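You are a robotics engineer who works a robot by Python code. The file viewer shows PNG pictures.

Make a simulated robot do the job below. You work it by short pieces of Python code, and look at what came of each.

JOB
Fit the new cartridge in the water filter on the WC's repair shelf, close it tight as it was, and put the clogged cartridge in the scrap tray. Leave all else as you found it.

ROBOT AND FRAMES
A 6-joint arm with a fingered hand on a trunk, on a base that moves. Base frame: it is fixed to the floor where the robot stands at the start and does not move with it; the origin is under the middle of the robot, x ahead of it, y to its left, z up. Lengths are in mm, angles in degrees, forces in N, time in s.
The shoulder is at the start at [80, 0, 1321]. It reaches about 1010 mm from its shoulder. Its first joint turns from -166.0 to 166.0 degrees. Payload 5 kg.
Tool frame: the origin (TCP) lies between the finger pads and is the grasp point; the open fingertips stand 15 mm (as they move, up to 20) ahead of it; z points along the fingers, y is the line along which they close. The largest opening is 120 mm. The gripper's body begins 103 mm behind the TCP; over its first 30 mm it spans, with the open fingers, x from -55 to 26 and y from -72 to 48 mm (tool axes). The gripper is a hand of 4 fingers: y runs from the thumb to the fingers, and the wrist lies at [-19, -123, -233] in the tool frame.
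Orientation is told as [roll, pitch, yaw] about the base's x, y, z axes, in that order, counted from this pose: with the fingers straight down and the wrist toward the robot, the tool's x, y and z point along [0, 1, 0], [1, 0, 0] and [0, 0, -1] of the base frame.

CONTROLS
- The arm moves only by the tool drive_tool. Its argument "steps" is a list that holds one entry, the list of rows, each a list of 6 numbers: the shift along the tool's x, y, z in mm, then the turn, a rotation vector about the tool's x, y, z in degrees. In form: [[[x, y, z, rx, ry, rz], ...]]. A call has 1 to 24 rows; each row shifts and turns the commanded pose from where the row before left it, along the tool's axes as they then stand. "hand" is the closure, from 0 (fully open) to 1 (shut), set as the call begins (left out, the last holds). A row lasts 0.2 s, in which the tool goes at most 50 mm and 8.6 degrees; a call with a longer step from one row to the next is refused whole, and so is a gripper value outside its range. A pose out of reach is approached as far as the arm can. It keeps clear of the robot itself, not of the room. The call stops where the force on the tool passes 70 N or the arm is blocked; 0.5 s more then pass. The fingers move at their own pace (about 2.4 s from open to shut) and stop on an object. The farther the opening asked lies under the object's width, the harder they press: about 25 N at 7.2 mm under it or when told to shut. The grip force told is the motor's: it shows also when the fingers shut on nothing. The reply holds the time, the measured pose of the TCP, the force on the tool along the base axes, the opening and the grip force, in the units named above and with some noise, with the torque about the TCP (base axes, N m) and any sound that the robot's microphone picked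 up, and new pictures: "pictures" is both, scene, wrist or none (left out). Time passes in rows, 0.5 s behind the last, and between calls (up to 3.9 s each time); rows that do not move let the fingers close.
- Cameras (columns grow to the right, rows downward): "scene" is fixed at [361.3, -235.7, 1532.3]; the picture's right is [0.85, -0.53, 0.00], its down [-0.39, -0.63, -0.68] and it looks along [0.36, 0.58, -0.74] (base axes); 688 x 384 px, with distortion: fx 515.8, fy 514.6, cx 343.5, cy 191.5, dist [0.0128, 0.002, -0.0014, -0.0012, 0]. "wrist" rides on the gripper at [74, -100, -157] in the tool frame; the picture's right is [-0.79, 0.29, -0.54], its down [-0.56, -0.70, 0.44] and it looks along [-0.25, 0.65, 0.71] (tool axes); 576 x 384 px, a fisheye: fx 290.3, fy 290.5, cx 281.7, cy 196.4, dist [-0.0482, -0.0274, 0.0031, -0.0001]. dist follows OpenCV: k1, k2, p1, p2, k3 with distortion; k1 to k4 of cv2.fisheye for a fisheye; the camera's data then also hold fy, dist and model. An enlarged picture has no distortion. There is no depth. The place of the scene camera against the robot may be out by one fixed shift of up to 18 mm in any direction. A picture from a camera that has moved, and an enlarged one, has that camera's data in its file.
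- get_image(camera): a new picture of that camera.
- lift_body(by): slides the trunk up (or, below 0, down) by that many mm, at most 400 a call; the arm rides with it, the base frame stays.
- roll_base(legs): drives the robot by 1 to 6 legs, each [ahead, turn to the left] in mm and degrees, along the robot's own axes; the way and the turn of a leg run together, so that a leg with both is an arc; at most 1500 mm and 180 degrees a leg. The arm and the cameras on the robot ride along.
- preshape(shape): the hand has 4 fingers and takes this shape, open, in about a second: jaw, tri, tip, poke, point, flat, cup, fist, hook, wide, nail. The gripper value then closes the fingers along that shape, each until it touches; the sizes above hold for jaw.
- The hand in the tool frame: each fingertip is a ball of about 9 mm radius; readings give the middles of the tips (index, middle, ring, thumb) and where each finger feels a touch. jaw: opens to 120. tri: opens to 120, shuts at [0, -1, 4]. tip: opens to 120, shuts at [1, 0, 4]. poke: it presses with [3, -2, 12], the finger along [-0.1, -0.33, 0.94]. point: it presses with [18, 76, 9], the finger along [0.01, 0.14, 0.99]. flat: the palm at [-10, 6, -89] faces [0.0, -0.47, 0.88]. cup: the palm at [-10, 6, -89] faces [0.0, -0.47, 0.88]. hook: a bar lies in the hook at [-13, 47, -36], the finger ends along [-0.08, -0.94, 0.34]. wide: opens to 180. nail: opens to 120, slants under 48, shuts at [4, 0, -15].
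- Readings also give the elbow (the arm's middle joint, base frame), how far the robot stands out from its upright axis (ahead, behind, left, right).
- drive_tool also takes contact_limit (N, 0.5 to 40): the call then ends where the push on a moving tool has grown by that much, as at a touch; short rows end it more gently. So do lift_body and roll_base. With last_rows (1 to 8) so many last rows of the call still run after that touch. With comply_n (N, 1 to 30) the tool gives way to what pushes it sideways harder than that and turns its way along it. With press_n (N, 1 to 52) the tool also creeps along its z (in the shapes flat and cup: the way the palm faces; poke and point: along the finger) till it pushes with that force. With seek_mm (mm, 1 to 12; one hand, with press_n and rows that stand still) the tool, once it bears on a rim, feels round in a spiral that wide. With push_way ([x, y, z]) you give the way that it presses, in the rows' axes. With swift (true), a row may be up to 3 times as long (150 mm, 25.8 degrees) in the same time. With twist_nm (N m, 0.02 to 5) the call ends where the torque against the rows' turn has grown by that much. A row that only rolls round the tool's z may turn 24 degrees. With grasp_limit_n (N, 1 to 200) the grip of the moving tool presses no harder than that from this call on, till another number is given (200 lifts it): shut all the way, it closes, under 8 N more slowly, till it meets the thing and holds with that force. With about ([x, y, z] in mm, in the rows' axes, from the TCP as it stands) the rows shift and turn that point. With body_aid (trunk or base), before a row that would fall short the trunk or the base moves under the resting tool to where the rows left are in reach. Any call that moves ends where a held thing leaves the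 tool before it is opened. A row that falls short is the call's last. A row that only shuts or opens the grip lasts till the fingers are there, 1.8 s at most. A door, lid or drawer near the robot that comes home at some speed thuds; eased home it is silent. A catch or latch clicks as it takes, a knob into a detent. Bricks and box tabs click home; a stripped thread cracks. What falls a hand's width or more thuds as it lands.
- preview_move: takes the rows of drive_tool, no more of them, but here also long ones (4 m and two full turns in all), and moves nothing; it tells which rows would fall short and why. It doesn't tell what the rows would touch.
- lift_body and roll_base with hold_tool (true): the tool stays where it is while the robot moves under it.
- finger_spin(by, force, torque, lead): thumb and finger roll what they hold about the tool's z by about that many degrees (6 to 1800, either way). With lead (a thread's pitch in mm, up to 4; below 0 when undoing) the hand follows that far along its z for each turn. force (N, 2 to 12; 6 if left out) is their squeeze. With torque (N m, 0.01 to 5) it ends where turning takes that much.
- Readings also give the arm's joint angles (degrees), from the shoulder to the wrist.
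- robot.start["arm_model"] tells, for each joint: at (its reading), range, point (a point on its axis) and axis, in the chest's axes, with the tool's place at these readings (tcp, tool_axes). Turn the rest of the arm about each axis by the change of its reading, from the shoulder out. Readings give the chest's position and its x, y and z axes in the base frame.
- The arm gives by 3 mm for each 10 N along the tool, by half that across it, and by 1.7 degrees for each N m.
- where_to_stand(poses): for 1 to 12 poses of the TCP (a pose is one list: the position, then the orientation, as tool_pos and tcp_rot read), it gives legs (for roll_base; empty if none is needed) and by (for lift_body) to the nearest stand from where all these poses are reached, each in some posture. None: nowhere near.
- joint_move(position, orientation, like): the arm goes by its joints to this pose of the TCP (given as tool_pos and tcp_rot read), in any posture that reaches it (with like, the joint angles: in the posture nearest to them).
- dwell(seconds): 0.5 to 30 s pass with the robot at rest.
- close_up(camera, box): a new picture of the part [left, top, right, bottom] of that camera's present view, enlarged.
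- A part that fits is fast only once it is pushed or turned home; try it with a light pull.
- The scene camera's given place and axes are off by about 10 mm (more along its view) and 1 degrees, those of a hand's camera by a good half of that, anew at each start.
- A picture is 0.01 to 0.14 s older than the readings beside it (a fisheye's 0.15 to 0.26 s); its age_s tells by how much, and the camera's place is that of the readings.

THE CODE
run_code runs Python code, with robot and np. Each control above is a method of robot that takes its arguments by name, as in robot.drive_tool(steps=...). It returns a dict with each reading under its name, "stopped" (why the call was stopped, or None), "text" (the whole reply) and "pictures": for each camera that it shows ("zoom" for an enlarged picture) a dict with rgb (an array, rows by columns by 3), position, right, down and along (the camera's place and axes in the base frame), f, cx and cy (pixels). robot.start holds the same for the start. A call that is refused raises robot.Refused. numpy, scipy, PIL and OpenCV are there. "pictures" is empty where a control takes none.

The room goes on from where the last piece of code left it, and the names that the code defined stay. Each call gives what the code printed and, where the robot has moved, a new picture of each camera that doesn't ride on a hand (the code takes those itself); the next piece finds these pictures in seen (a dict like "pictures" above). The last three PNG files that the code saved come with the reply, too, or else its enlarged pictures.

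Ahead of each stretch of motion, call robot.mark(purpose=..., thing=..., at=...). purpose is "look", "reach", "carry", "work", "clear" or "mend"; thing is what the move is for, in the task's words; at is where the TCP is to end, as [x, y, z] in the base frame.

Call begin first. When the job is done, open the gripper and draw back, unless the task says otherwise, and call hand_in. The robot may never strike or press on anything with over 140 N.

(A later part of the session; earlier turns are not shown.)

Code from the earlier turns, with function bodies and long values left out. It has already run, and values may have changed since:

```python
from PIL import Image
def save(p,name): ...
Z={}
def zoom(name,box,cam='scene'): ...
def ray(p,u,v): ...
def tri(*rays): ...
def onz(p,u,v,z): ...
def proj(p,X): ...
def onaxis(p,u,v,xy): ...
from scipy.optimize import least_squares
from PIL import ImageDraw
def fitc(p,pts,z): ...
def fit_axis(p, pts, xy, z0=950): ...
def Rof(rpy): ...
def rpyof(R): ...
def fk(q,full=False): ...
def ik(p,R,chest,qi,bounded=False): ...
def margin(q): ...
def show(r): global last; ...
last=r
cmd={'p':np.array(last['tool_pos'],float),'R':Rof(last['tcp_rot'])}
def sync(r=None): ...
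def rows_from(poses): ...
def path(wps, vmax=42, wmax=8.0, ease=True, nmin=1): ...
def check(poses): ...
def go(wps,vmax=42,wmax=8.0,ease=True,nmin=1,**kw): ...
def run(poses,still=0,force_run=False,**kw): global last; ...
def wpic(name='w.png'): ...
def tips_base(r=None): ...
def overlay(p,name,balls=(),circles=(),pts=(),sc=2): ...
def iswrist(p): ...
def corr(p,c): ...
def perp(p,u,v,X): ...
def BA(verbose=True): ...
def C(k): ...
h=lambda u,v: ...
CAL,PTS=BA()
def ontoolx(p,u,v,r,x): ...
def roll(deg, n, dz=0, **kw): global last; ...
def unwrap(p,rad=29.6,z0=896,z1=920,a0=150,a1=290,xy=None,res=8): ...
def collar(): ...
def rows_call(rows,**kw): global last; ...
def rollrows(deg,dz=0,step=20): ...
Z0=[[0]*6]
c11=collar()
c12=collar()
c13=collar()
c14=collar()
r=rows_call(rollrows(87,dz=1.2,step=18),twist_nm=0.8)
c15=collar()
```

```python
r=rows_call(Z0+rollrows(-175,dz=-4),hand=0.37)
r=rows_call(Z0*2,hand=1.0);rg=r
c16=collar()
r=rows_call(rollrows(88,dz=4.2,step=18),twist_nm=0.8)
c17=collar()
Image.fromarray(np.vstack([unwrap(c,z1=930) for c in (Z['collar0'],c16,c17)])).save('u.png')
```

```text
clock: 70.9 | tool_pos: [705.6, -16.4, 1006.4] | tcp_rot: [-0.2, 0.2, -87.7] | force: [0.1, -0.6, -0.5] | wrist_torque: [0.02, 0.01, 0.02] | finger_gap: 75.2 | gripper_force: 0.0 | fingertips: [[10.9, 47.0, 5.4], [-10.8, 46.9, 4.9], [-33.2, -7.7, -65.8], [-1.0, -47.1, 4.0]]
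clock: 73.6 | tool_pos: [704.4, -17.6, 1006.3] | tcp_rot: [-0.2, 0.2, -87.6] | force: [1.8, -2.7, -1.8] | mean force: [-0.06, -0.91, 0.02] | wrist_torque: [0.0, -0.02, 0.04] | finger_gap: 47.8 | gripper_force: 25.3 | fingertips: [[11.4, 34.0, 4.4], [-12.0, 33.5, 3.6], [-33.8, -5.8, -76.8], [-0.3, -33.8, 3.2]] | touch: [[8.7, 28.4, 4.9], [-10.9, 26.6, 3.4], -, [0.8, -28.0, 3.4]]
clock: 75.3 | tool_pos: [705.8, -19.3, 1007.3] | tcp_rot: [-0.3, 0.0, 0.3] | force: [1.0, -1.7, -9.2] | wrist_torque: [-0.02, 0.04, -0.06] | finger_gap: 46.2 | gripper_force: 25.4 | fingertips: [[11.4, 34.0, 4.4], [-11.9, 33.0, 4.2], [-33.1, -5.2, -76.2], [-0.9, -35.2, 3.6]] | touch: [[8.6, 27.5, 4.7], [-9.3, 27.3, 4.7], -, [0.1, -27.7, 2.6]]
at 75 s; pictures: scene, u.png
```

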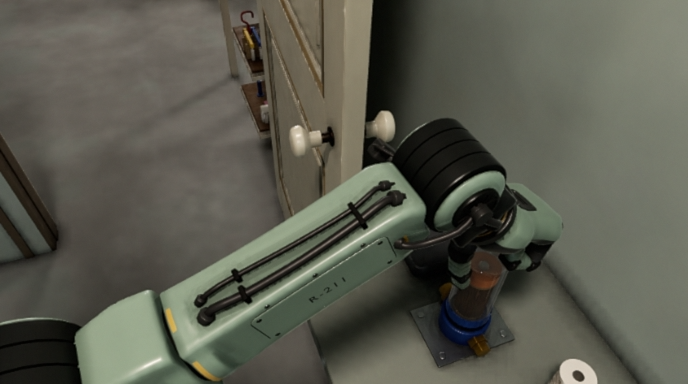

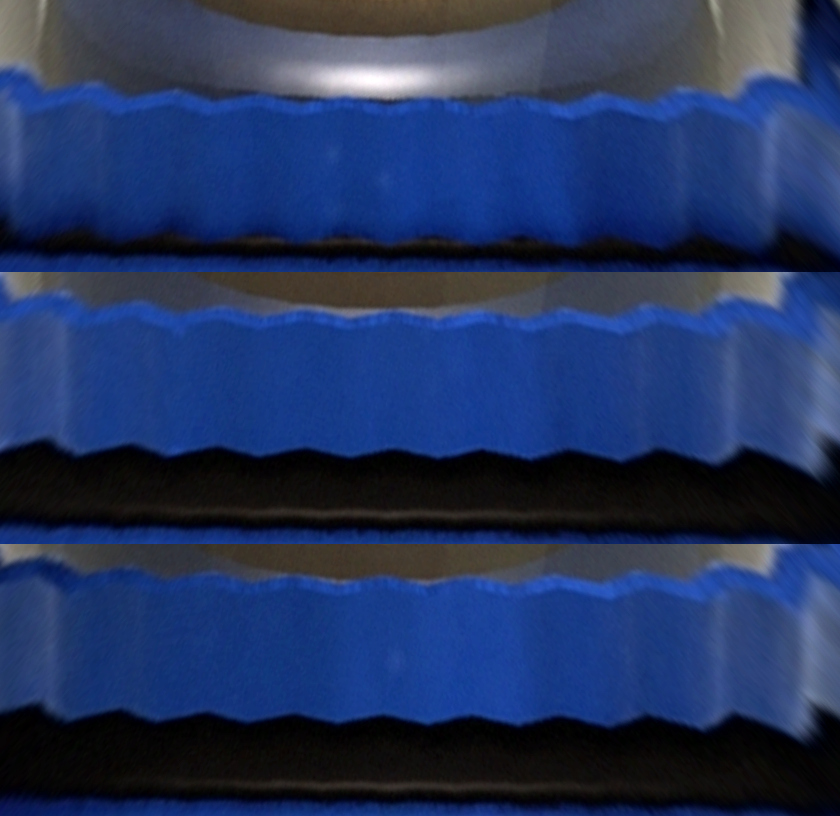

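```python
r=rows_call(rollrows(87,dz=0.6,step=18),twist_nm=0.8)
c18=collar()
Image.fromarray(np.vstack([unwrap(c,z1=930) for c in (Z['collar0'],c17,c18)])).save('u.png')
```

```text
clock: 77.0 | tool_pos: [706.1, -19.2, 1009.1] | tcp_rot: [-0.1, -0.2, 87.7] | force: [2.0, -2.4, -9.1] | wrist_torque: [-0.1, -0.01, -0.05] | finger_gap: 45.9 | gripper_force: 25.8 | fingertips: [[11.2, 33.3, 5.4], [-10.6, 31.4, 5.2], [-33.1, -5.2, -76.2], [-0.3, -35.2, 3.2]] | touch: [[9.0, 28.7, 5.9], [-9.2, 26.3, 5.5], -, [-0.2, -28.4, 2.3]]
at 77 s; pictures: scene, u.png
```

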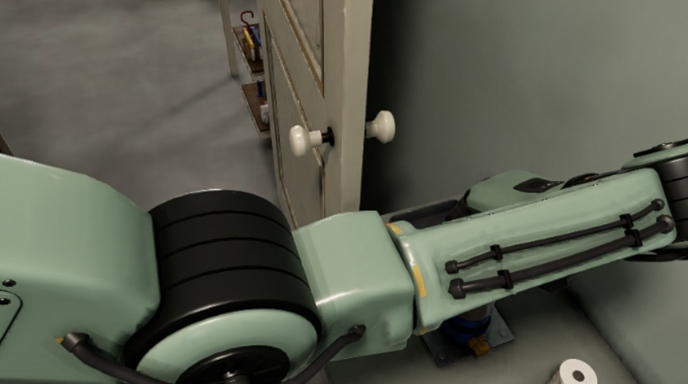

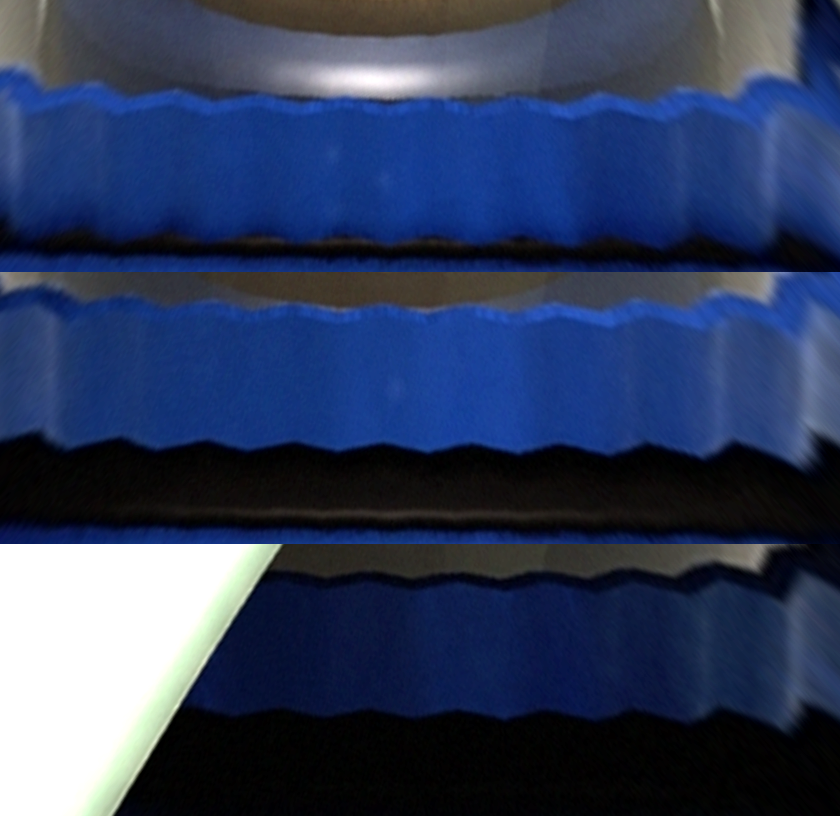

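```python
r=rows_call(Z0+rollrows(-175,dz=-3.4),hand=0.37)
r=rows_call(Z0*2,hand=1.0);rg=r
c19=collar()
r=rows_call(rollrows(88,dz=4.0,step=18),twist_nm=0.8)
c20=collar()
Image.fromarray(np.vstack([unwrap(c,z1=934) for c in (Z['collar0'],c19,c20)])).save('u.png')
```

```text
clock: 82.0 | tool_pos: [704.2, -18.2, 1009.2] | tcp_rot: [0.2, 0.0, -87.7] | force: [-0.4, -0.9, 0.0] | wrist_torque: [0.0, 0.04, 0.02] | finger_gap: 76.1 | gripper_force: 0.2 | fingertips: [[10.1, 46.3, 5.9], [-10.8, 46.8, 5.1], [-32.5, -9.0, -64.9], [0.4, -48.4, 4.2]]
clock: 84.1 | tool_pos: [704.4, -18.5, 1009.1] | tcp_rot: [-0.1, 0.1, -87.5] | force: [0.5, -2.4, -0.3] | mean force: [0.02, -0.71, 0.08] | wrist_torque: [-0.05, 0.01, 0.0] | finger_gap: 45.9 | gripper_force: 24.7 | fingertips: [[12.0, 32.8, 5.2], [-12.2, 32.4, 5.6], [-32.2, -6.6, -74.0], [0.8, -35.7, 3.6]] | touch: [[9.0, 27.4, 4.6], [-9.5, 25.9, 4.9], -, [0.0, -27.8, 4.3]]
clock: 85.8 | tool_pos: [703.8, -17.8, 1011.5] | tcp_rot: [0.0, -0.2, 0.7] | force: [0.3, -0.1, -2.0] | wrist_torque: [-0.03, -0.01, -0.02] | finger_gap: 44.7 | gripper_force: 25.0 | fingertips: [[12.0, 32.8, 5.2], [-12.2, 32.4, 5.6], [-33.7, -5.1, -77.6], [0.8, -35.7, 3.6]] | touch: [[8.6, 28.2, 5.3], [-9.8, 26.2, 5.6], -, [0.0, -28.2, 3.8]]
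at 86 s; pictures: scene, u.png
```

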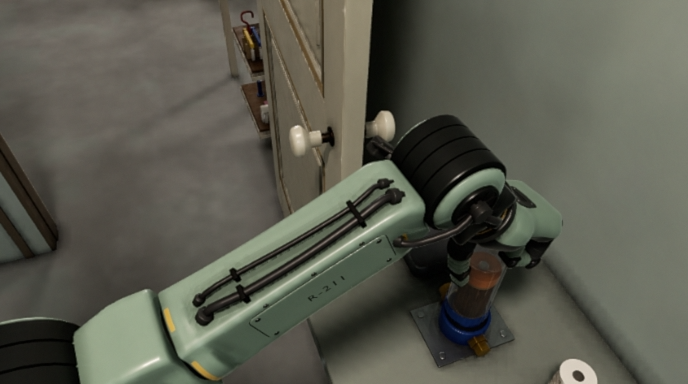

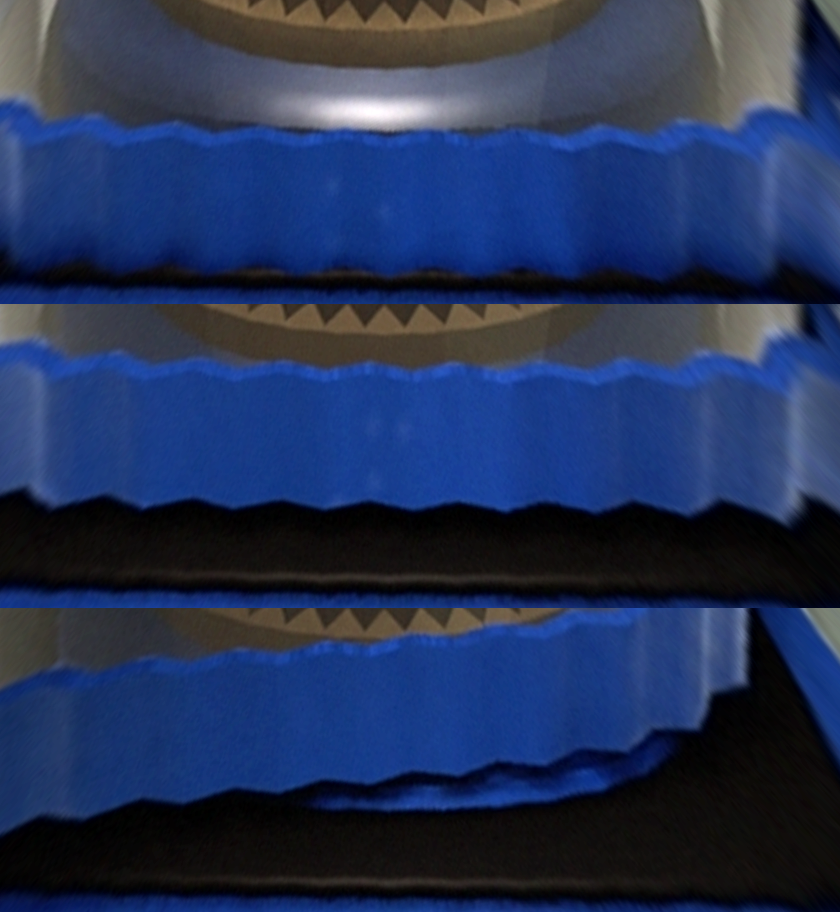

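```python
r_off=last
Z['c20']=c20;save(c20,'o1.png')
zoom('w5',[170,190,340,350],'wrist');zoom('s5',[425,240,530,350])
```

```text
w5 (576, 576, 3) {'position': array([ 603.6,   55.7, 1168.3]), 'right': array([ 0.3, -0.8,  0.5]), 'down': array([-0.7, -0.6, -0.4]), 'along': array([ 0.7, -0.2, -0.7]), 'f': 824.1, 'cx': 385.7, 'cy': 32.5, 'age_s': 0.191}
s5 (382, 688, 3) {'position': array([ 361.3, -235.7, 1532.3]), 'right': array([ 0.9, -0.5,  0. ]), 'down': array([-0.4, -0.6, -0.7]), 'along': array([ 0.4,  0.6, -0.7]), 'f': 1788.5, 'cx': -120.7, 'cy': -168.8, 'age_s': 0.039}
at 86 s; pictures: o1.png, w5.png, s5.png
```

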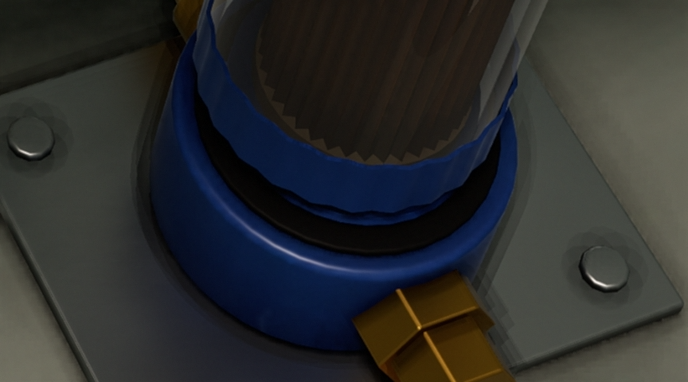

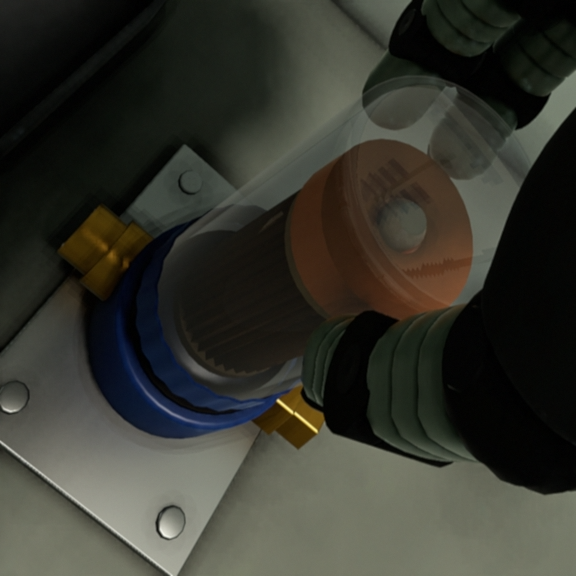

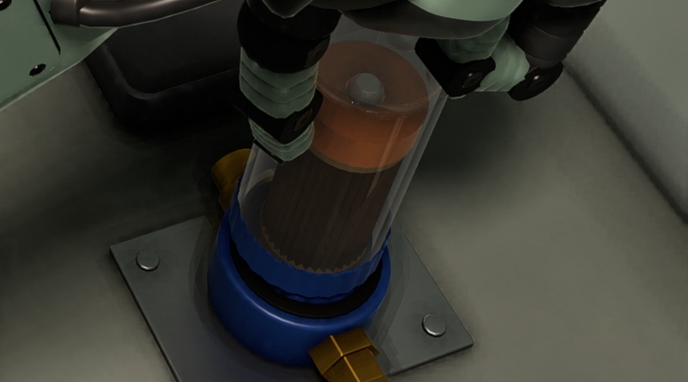

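```python
def circ3(c,n,rad,N=240):
    n=np.array(n,float);n/=np.linalg.norm(n);a=np.cross(n,[0,1.,0]);a/=np.linalg.norm(a);b=np.cross(n,a);t=np.linspace(0,2*np.pi,N)
    return np.array(c)+rad*(np.outer(np.cos(t),a)+np.outer(np.sin(t),b))
def rdist(p,u,v,c,n,rad):
    o,d=ray(p,u,v);X=o+d*np.dot(c-o,n)/np.dot(d,n);return np.linalg.norm(X-c)-rad
def ov(p,name,curves,sc=2,gain=1.6):
    im=Image.fromarray(np.clip(p['rgb']*gain,0,255).astype(np.uint8)).resize((p['rgb'].shape[1]*sc,p['rgb'].shape[0]*sc),Image.LANCZOS);d=ImageDraw.Draw(im)
    for X in curves:
        uv=proj(p,X)
        for u,v in uv[::3]: d.point(((u+.5)*sc-.5,(v+.5)*sc-.5),fill=(255,255,0));d.point(((u+.5)*sc+.5,(v+.5)*sc-.5),fill=(255,255,0))
    im.save(name)
# tie this wrist view to the post and screws
def tie(p,obs):
    q=C(p)
    def f(x):
        w=dict(q);w['position']=q['position']+x
        return np.concatenate([perp(w,u,v,PTS[n])[0] for n,u,v in obs]+[x*.05])
    x=least_squares(f,np.zeros(3)).x;w=dict(q);w['position']=q['position']+x;print('tie',x,np.abs(f(x)).max().round(2));return w
w5=tie(Z['w5'],[('or',399,225),('sA',13,397),('sB',171,522),('sD',190,182),('D',186,144)])
ov(w5,'o1.png',[]);ov(C('c20'),'o2.png',[]);ov(C('s5'),'o3.png',[])
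```

```text
tie [-0.4  1.3 -1.5] 1.08
at 86 s; pictures: o1.png, o2.png, o3.png
```

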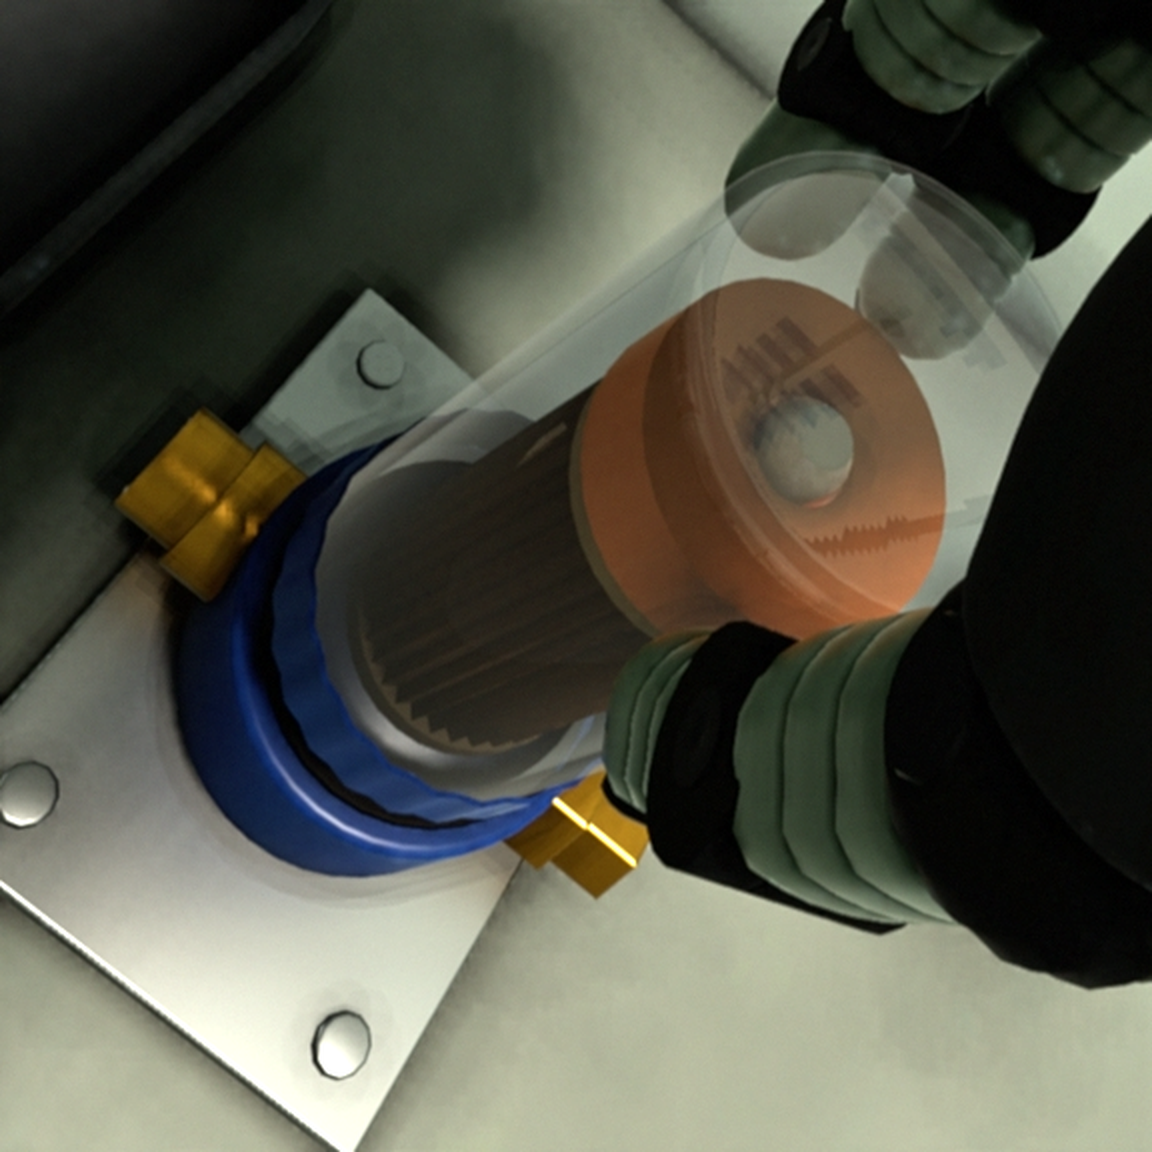

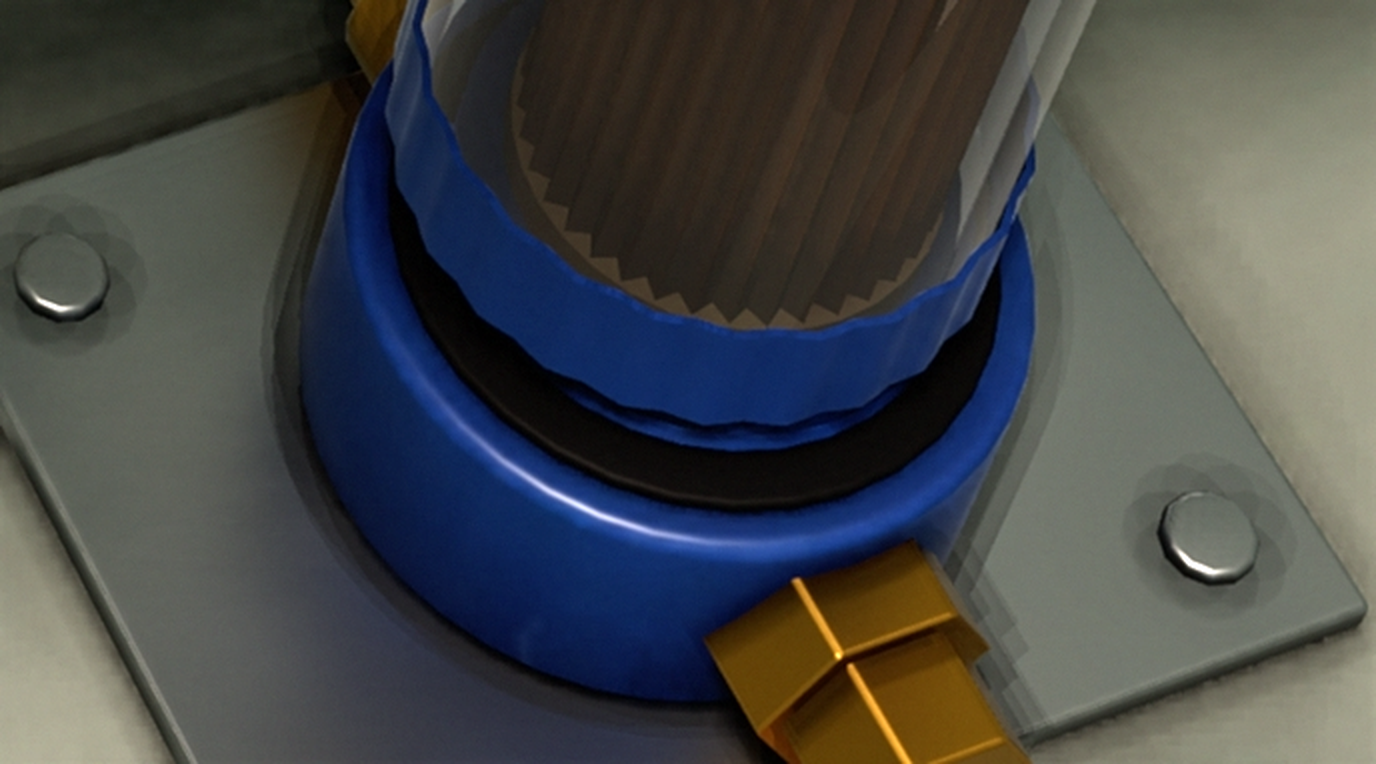

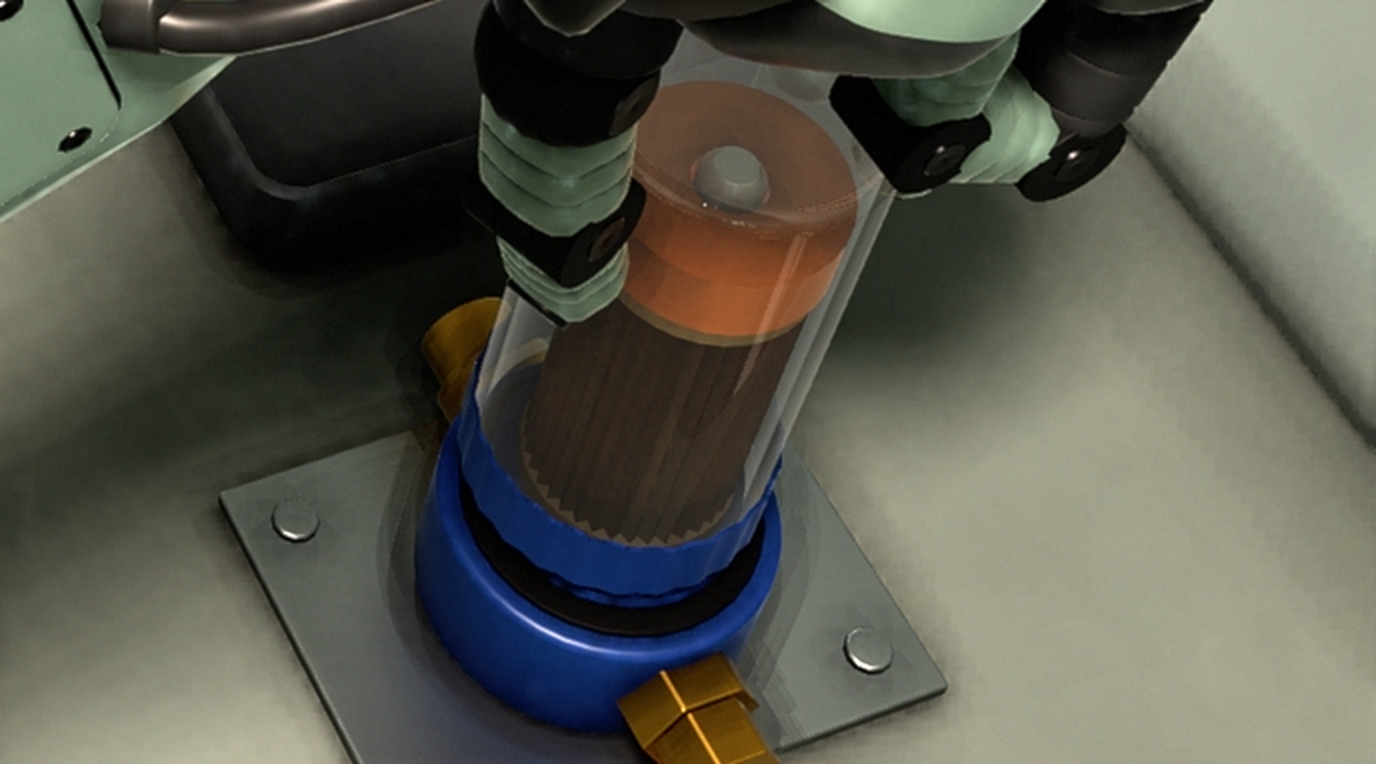

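```python
def fitbowl(obs,c0,verbose=True):
    # obs: (picture, points in the 2x image, height above the rim, radius)
    def f(x):
        n=np.array([x[3]/100,x[4]/100,1]);n/=np.linalg.norm(n);res=[]
        for p,pts,hh,rad in obs:
            res+=[rdist(p,*h(u,v),x[:3]+hh*n,n,rad) for u,v in pts]
        return np.array(res+[x[3]*.02,x[4]*.02])
    s=least_squares(f,np.r_[c0,0,0]);x=s.x
    print('rim centre',x[:3],'slope mm/100',x[3:],'max res',np.abs(s.fun).max().round(2))
    n=np.array([x[3]/100,x[4]/100,1]);return x[:3],n/np.linalg.norm(n)
c20c=C('c20')
obs=[(c20c,[(387,120),(397,185),(425,255),(475,315),(545,370),(620,405),(700,425),(790,425),(865,402),(930,365),(975,310)],0,29.9),
(c20c,[(415,30),(435,115),(470,175),(520,230),(590,285),(660,320),(745,338),(830,340),(900,320),(965,280),(1010,225)],16,29.6),
(w5,[(272,620),(280,695),(310,750),(355,790),(410,817),(470,822),(285,540)],0,29.9),
(w5,[(315,575),(318,640),(340,705),(385,760),(440,792),(500,801),(335,510)],16,28.6),
(w5,[(725,190),(770,163),(830,151),(900,163),(965,205),(1020,265),(1060,330)],119.5,27.4)]
bc,bn=fitbowl(obs,[705,-15,911])
print('axis',PTS['post'],'top',bc+120*bn)
cv=[circ3(bc,bn,29.9),circ3(bc+16*bn,bn,29.6),circ3(bc+119.5*bn,bn,27.4)]
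ov(w5,'o1.png',cv);ov(C('s5'),'o3.png',cv)
```

```text
rim centre [703.6 -15.6 911.9] slope mm/100 [-1.   1.1] max res 0.77
axis [ 704.7  -17.6 1011.4] top [ 702.4  -14.2 1031.9]
at 86 s; pictures: o1.png, o3.png
```

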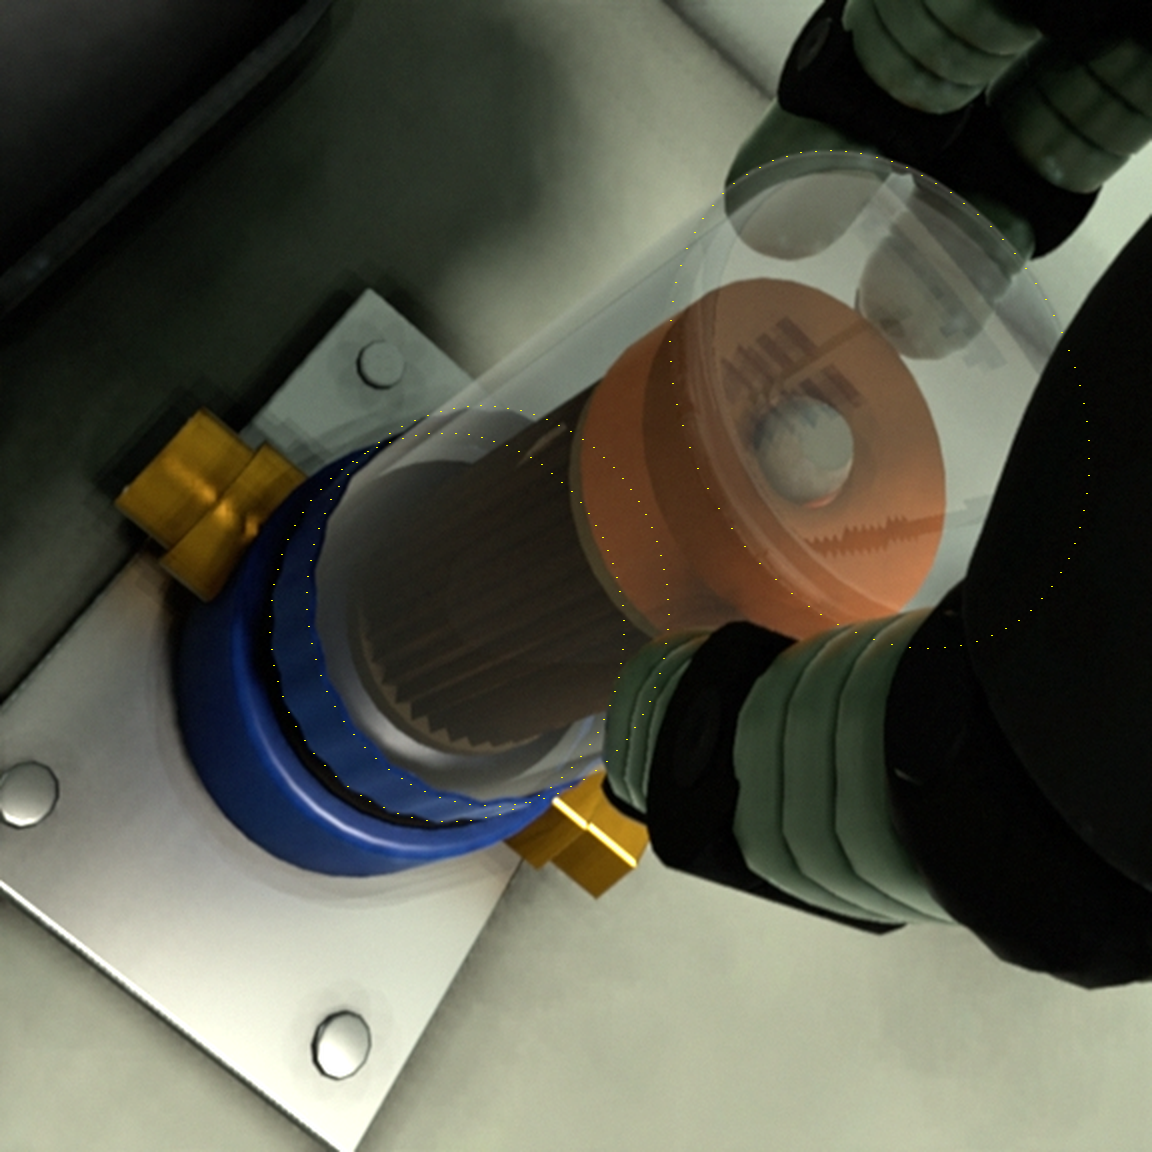

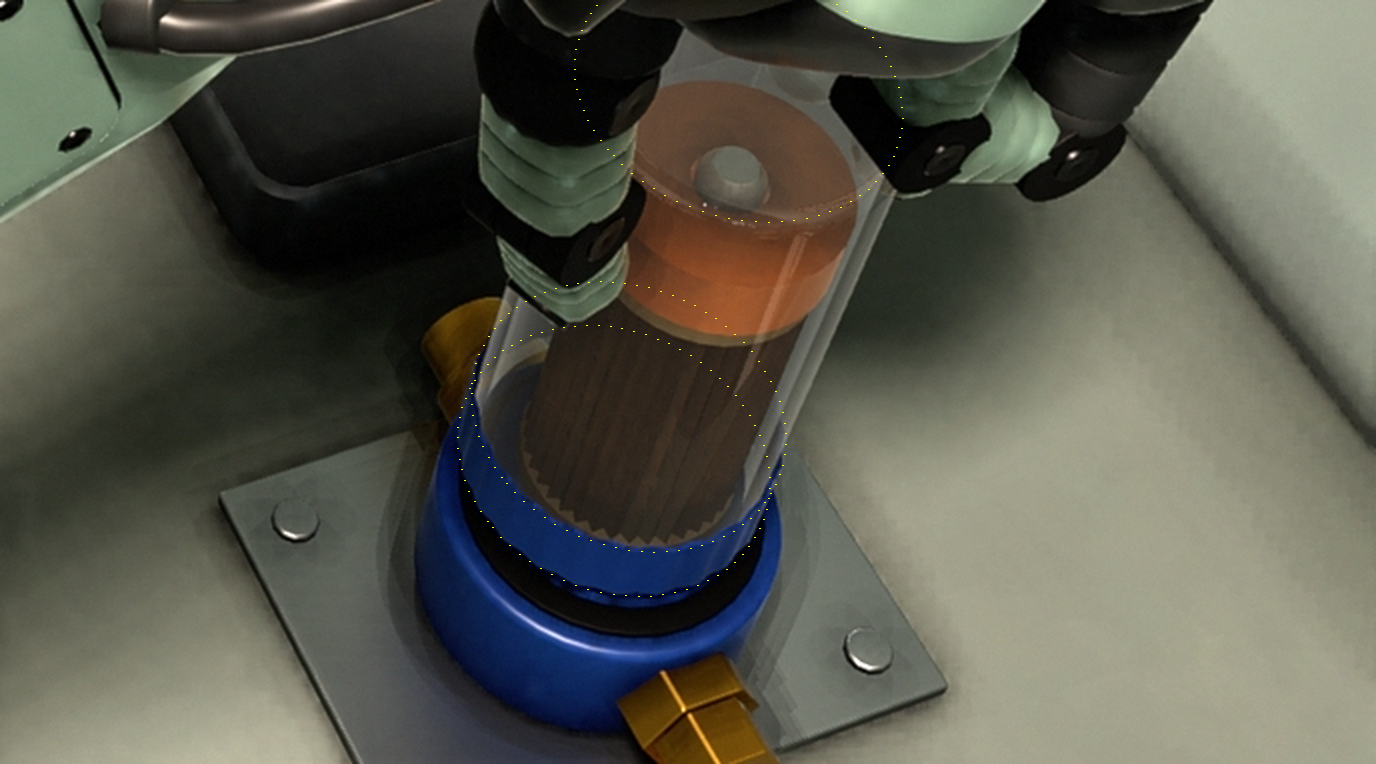

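```python
robot.mark(purpose='carry',thing='filter bowl',at=[600,75,961])
sync();p0=cmd['p'].copy();a0=rpyof(cmd['R'])
P=path([(p0+[1.2,-1.8,8],a0),(p0+[1.2,-1.8,116],a0)],vmax=14)
print(len(P),check(P))
r=run(P,contact_limit=None) if False else run(P)
zoom('s6',[425,200,560,350]);W6=wpic()
```

```text
10 24.0
clock: 88.3 | tool_pos: [706.9, -19.2, 1128.3] | tcp_rot: [0.0, 0.4, 0.5] | force: [0.0, 0.6, -0.1] | wrist_torque: [0.01, 0.02, -0.02] | finger_gap: 44.7 | gripper_force: 25.1 | fingertips: [[12.0, 32.8, 5.2], [-12.2, 32.4, 5.6], [-33.7, -5.1, -77.6], [0.8, -35.7, 3.6]] | touch: [[8.2, 27.5, 4.9], [-9.3, 26.0, 4.8], -, [-0.1, -27.1, 4.4]] | joint angles: [4.5, 26.5, 0.0, 101.7, 3.0, -91.8, -3.9] | joints allow a turn about the tool's z of: [80.0, -100.0] | chest position: [0.1, -0.6, 1531.0]
s6 (382, 688, 3) {'position': array([ 361.3, -235.7, 1532.3]), 'right': array([ 0.9, -0.5,  0. ]), 'down': array([-0.4, -0.6, -0.7]), 'along': array([ 0.4,  0.6, -0.7]), 'f': 1311.3, 'cx': -34.7, 'cy': -21.8, 'age_s': 0.023}
at 88 s; pictures: scene, s6.png, w.png
```

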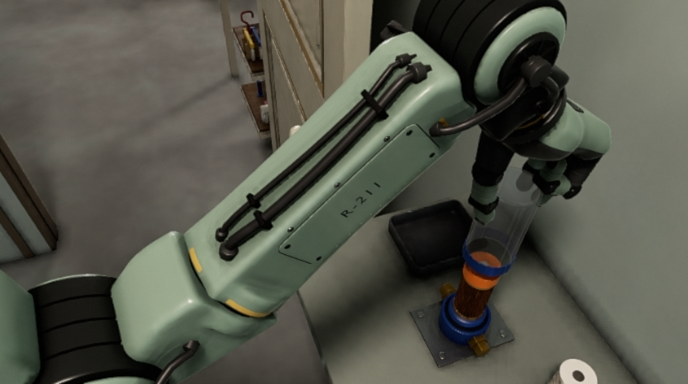

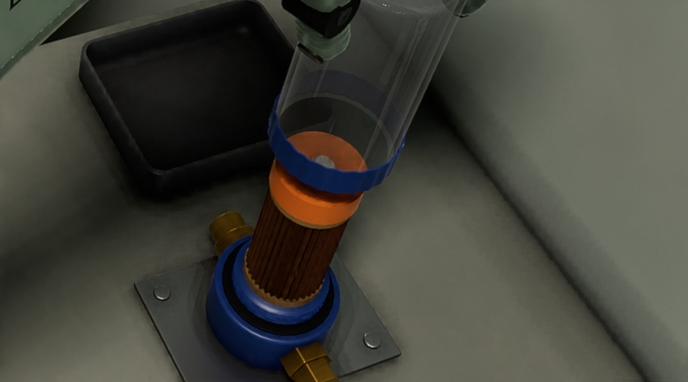

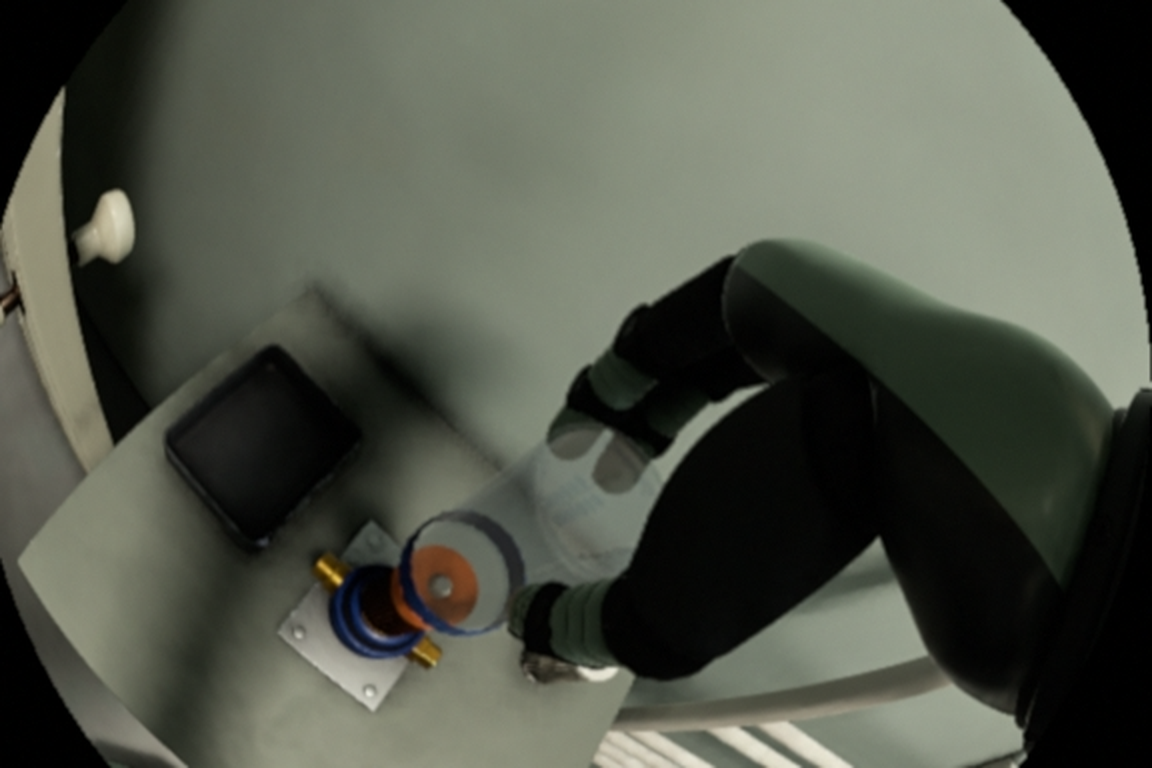

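```python
sync()
r=go([((650,32,1126),(0,0,0)),((604,72,1060),(0,0,0)),((600,75,970),(0,0,0))],vmax=30)
r=go([((600,75,955),(0,0,0))],vmax=2.5,ease=False,contact_limit=3)
zoom('s7',[320,220,480,360]);W7=wpic()
```

```text
clock: 90.6 | tool_pos: [598.9, 74.2, 969.7] | tcp_rot: [0.2, -0.2, -0.1] | force: [-0.9, -0.1, -0.8] | wrist_torque: [0.0, 0.01, -0.02] | finger_gap: 45.1 | gripper_force: 25.3 | fingertips: [[12.0, 32.8, 5.2], [-12.2, 32.4, 5.6], [-33.7, -5.1, -77.6], [0.8, -35.7, 3.6]] | touch: [[8.4, 28.0, 4.8], [-8.5, 26.2, 4.6], -, [0.1, -27.6, 4.5]] | joint angles: [-7.7, 3.7, 0.0, 105.5, -4.8, -72.3, 7.8] | joints allow a turn about the tool's z of: [90.0, -120.0] | chest position: [0.0, -0.6, 1531.0]
clock: 92.3 | tool_pos: [601.1, 75.1, 959.9] | tcp_rot: [0.2, -0.3, -0.1] | force: [0.5, -0.3, 0.7] | wrist_torque: [-0.04, 0.0, 0.04] | finger_gap: 45.1 | gripper_force: 24.6 | fingertips: [[11.9, 31.9, 5.3], [-11.2, 31.7, 4.8], [-33.7, -5.1, -77.6], [-1.5, -35.6, 2.9]] | touch: [[9.0, 26.9, 5.0], [-7.8, 26.0, 4.9], -, [-0.6, -28.9, 3.0]] | joint angles: [-7.8, 3.6, 0.0, 104.1, -4.9, -70.7, 8.1] | joints allow a turn about the tool's z of: [100.0, -130.0] | chest position: [-0.3, -0.6, 1531.0] | stopped in row 6: the force on the tool changed by as much as was asked; the commanded pose now lies on the row's line, as far along as the tool got
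s7 (382, 688, 3) {'position': array([ 361.3, -235.7, 1532.3]), 'right': array([ 0.9, -0.5,  0. ]), 'down': array([-0.4, -0.6, -0.7]), 'along': array([ 0.4,  0.6, -0.7]), 'f': 1404.9, 'cx': 190.0, 'cy': -77.9, 'age_s': 0.038}
at 92 s; pictures: scene, s7.png, w.png
```

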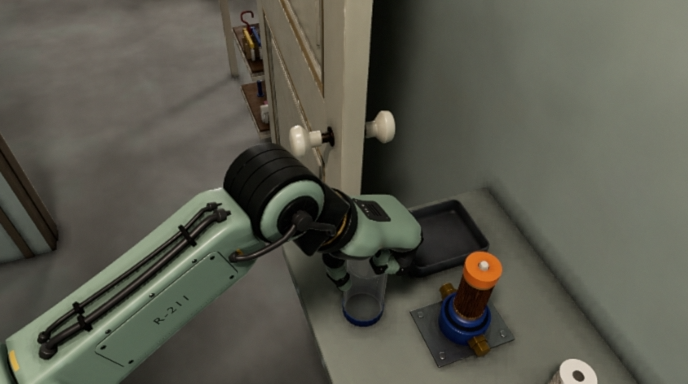

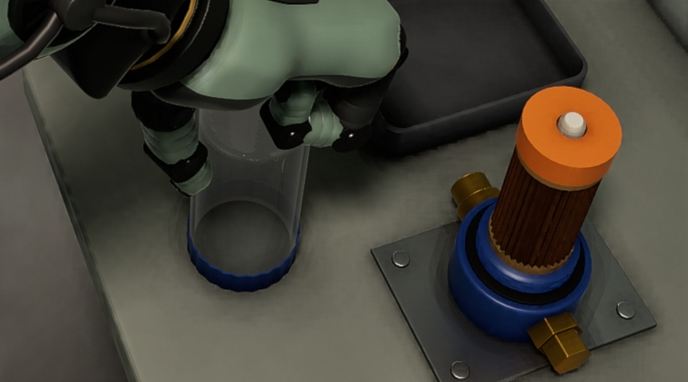

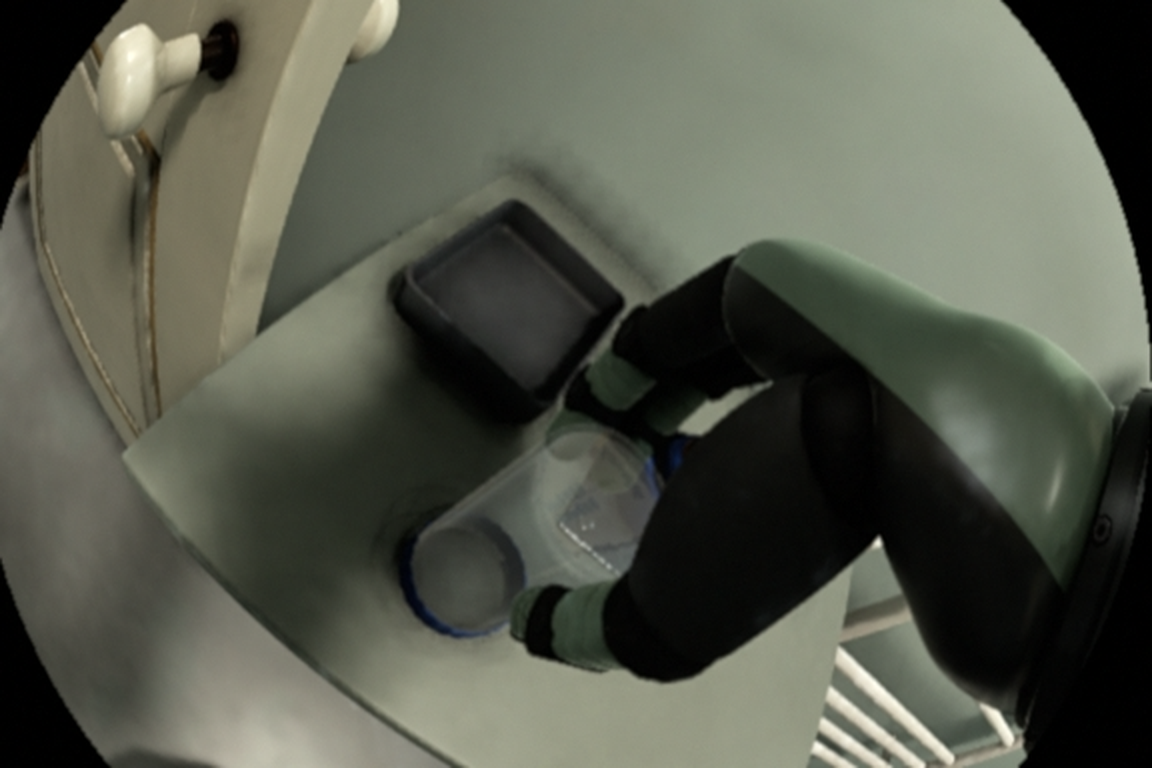

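```python
BOWL=np.array(last['tool_pos']);
robot.mark(purpose='clear',thing='filter bowl',at=[601,75,1010])
r=rows_call(Z0,hand=0.4)
robot.mark(purpose='reach',thing='orange spacer disc',at=[705,-18,1006.5])
sync();p0=cmd['p'].copy()
r=go([(p0+[0,0,42],(0,0,0)),((640,45,1050),(0,0,0)),((697,-12,1052),(0,0,0)),((705,-18.3,1034),(0,0,0))],vmax=30,hand=0.45,still=1)
zoom('w8',[200,180,340,330],'wrist');zoom('s8',[425,220,550,320])
a=np.r_[PTS['post'][:2],0];cv=[circ3(a+[0,0,1007],[0,0,1],21.6),circ3(a+[0,0,992],[0,0,1],21.6),circ3(a+[0,0,1011.5],[0,0,1],3.3)]
ov(C('w8'),'w8.png',cv,gain=1.1)
```

```text
clock: 93.9 | tool_pos: [601.1, 75.1, 959.7] | tcp_rot: [0.2, -0.3, -0.1] | force: [-0.2, 0.1, 0.3] | mean force: [-0.01, -0.06, 0.43] | wrist_torque: [0.01, 0.0, -0.01] | finger_gap: 72.3 | gripper_force: 0.0 | fingertips: [[10.5, 45.2, 4.8], [-11.3, 46.1, 3.6], [-32.9, -8.1, -66.3], [0.6, -46.5, 2.9]]
clock: 96.4 | tool_pos: [706.1, -19.8, 1035.3] | tcp_rot: [-0.1, 0.0, 0.0] | force: [-0.6, 0.2, 1.1] | wrist_torque: [-0.01, -0.04, -0.03] | finger_gap: 65.6 | gripper_force: 0.1 | fingertips: [[11.0, 42.0, 5.2], [-11.1, 41.8, 5.1], [-32.9, -8.1, -66.3], [0.5, -43.0, 3.6]] | joint angles: [4.4, 20.4, 0.0, 94.2, 2.5, -77.6, -4.1] | joints allow a turn about the tool's z of: [130.0, -110.0] | chest position: [-0.1, -0.8, 1531.0]
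w8 (576, 576, 3) {'position': array([ 604.5,   53.3, 1191.5]), 'right': array([ 0.3, -0.8,  0.5]), 'down': array([-0.7, -0.6, -0.4]), 'along': array([ 0.7, -0.3, -0.7]), 'f': 994.1, 'cx': 335.3, 'cy': 58.0, 'age_s': 0.179}
s8 (382, 688, 3) {'position': array([ 361.3, -235.7, 1532.3]), 'right': array([ 0.9, -0.5,  0. ]), 'down': array([-0.4, -0.6, -0.7]), 'along': array([ 0.4,  0.6, -0.7]), 'f': 1965.5, 'cx': -204.7, 'cy': -108.9, 'age_s': 0.027}
at 96 s; pictures: scene, s8.png, w8.png
```

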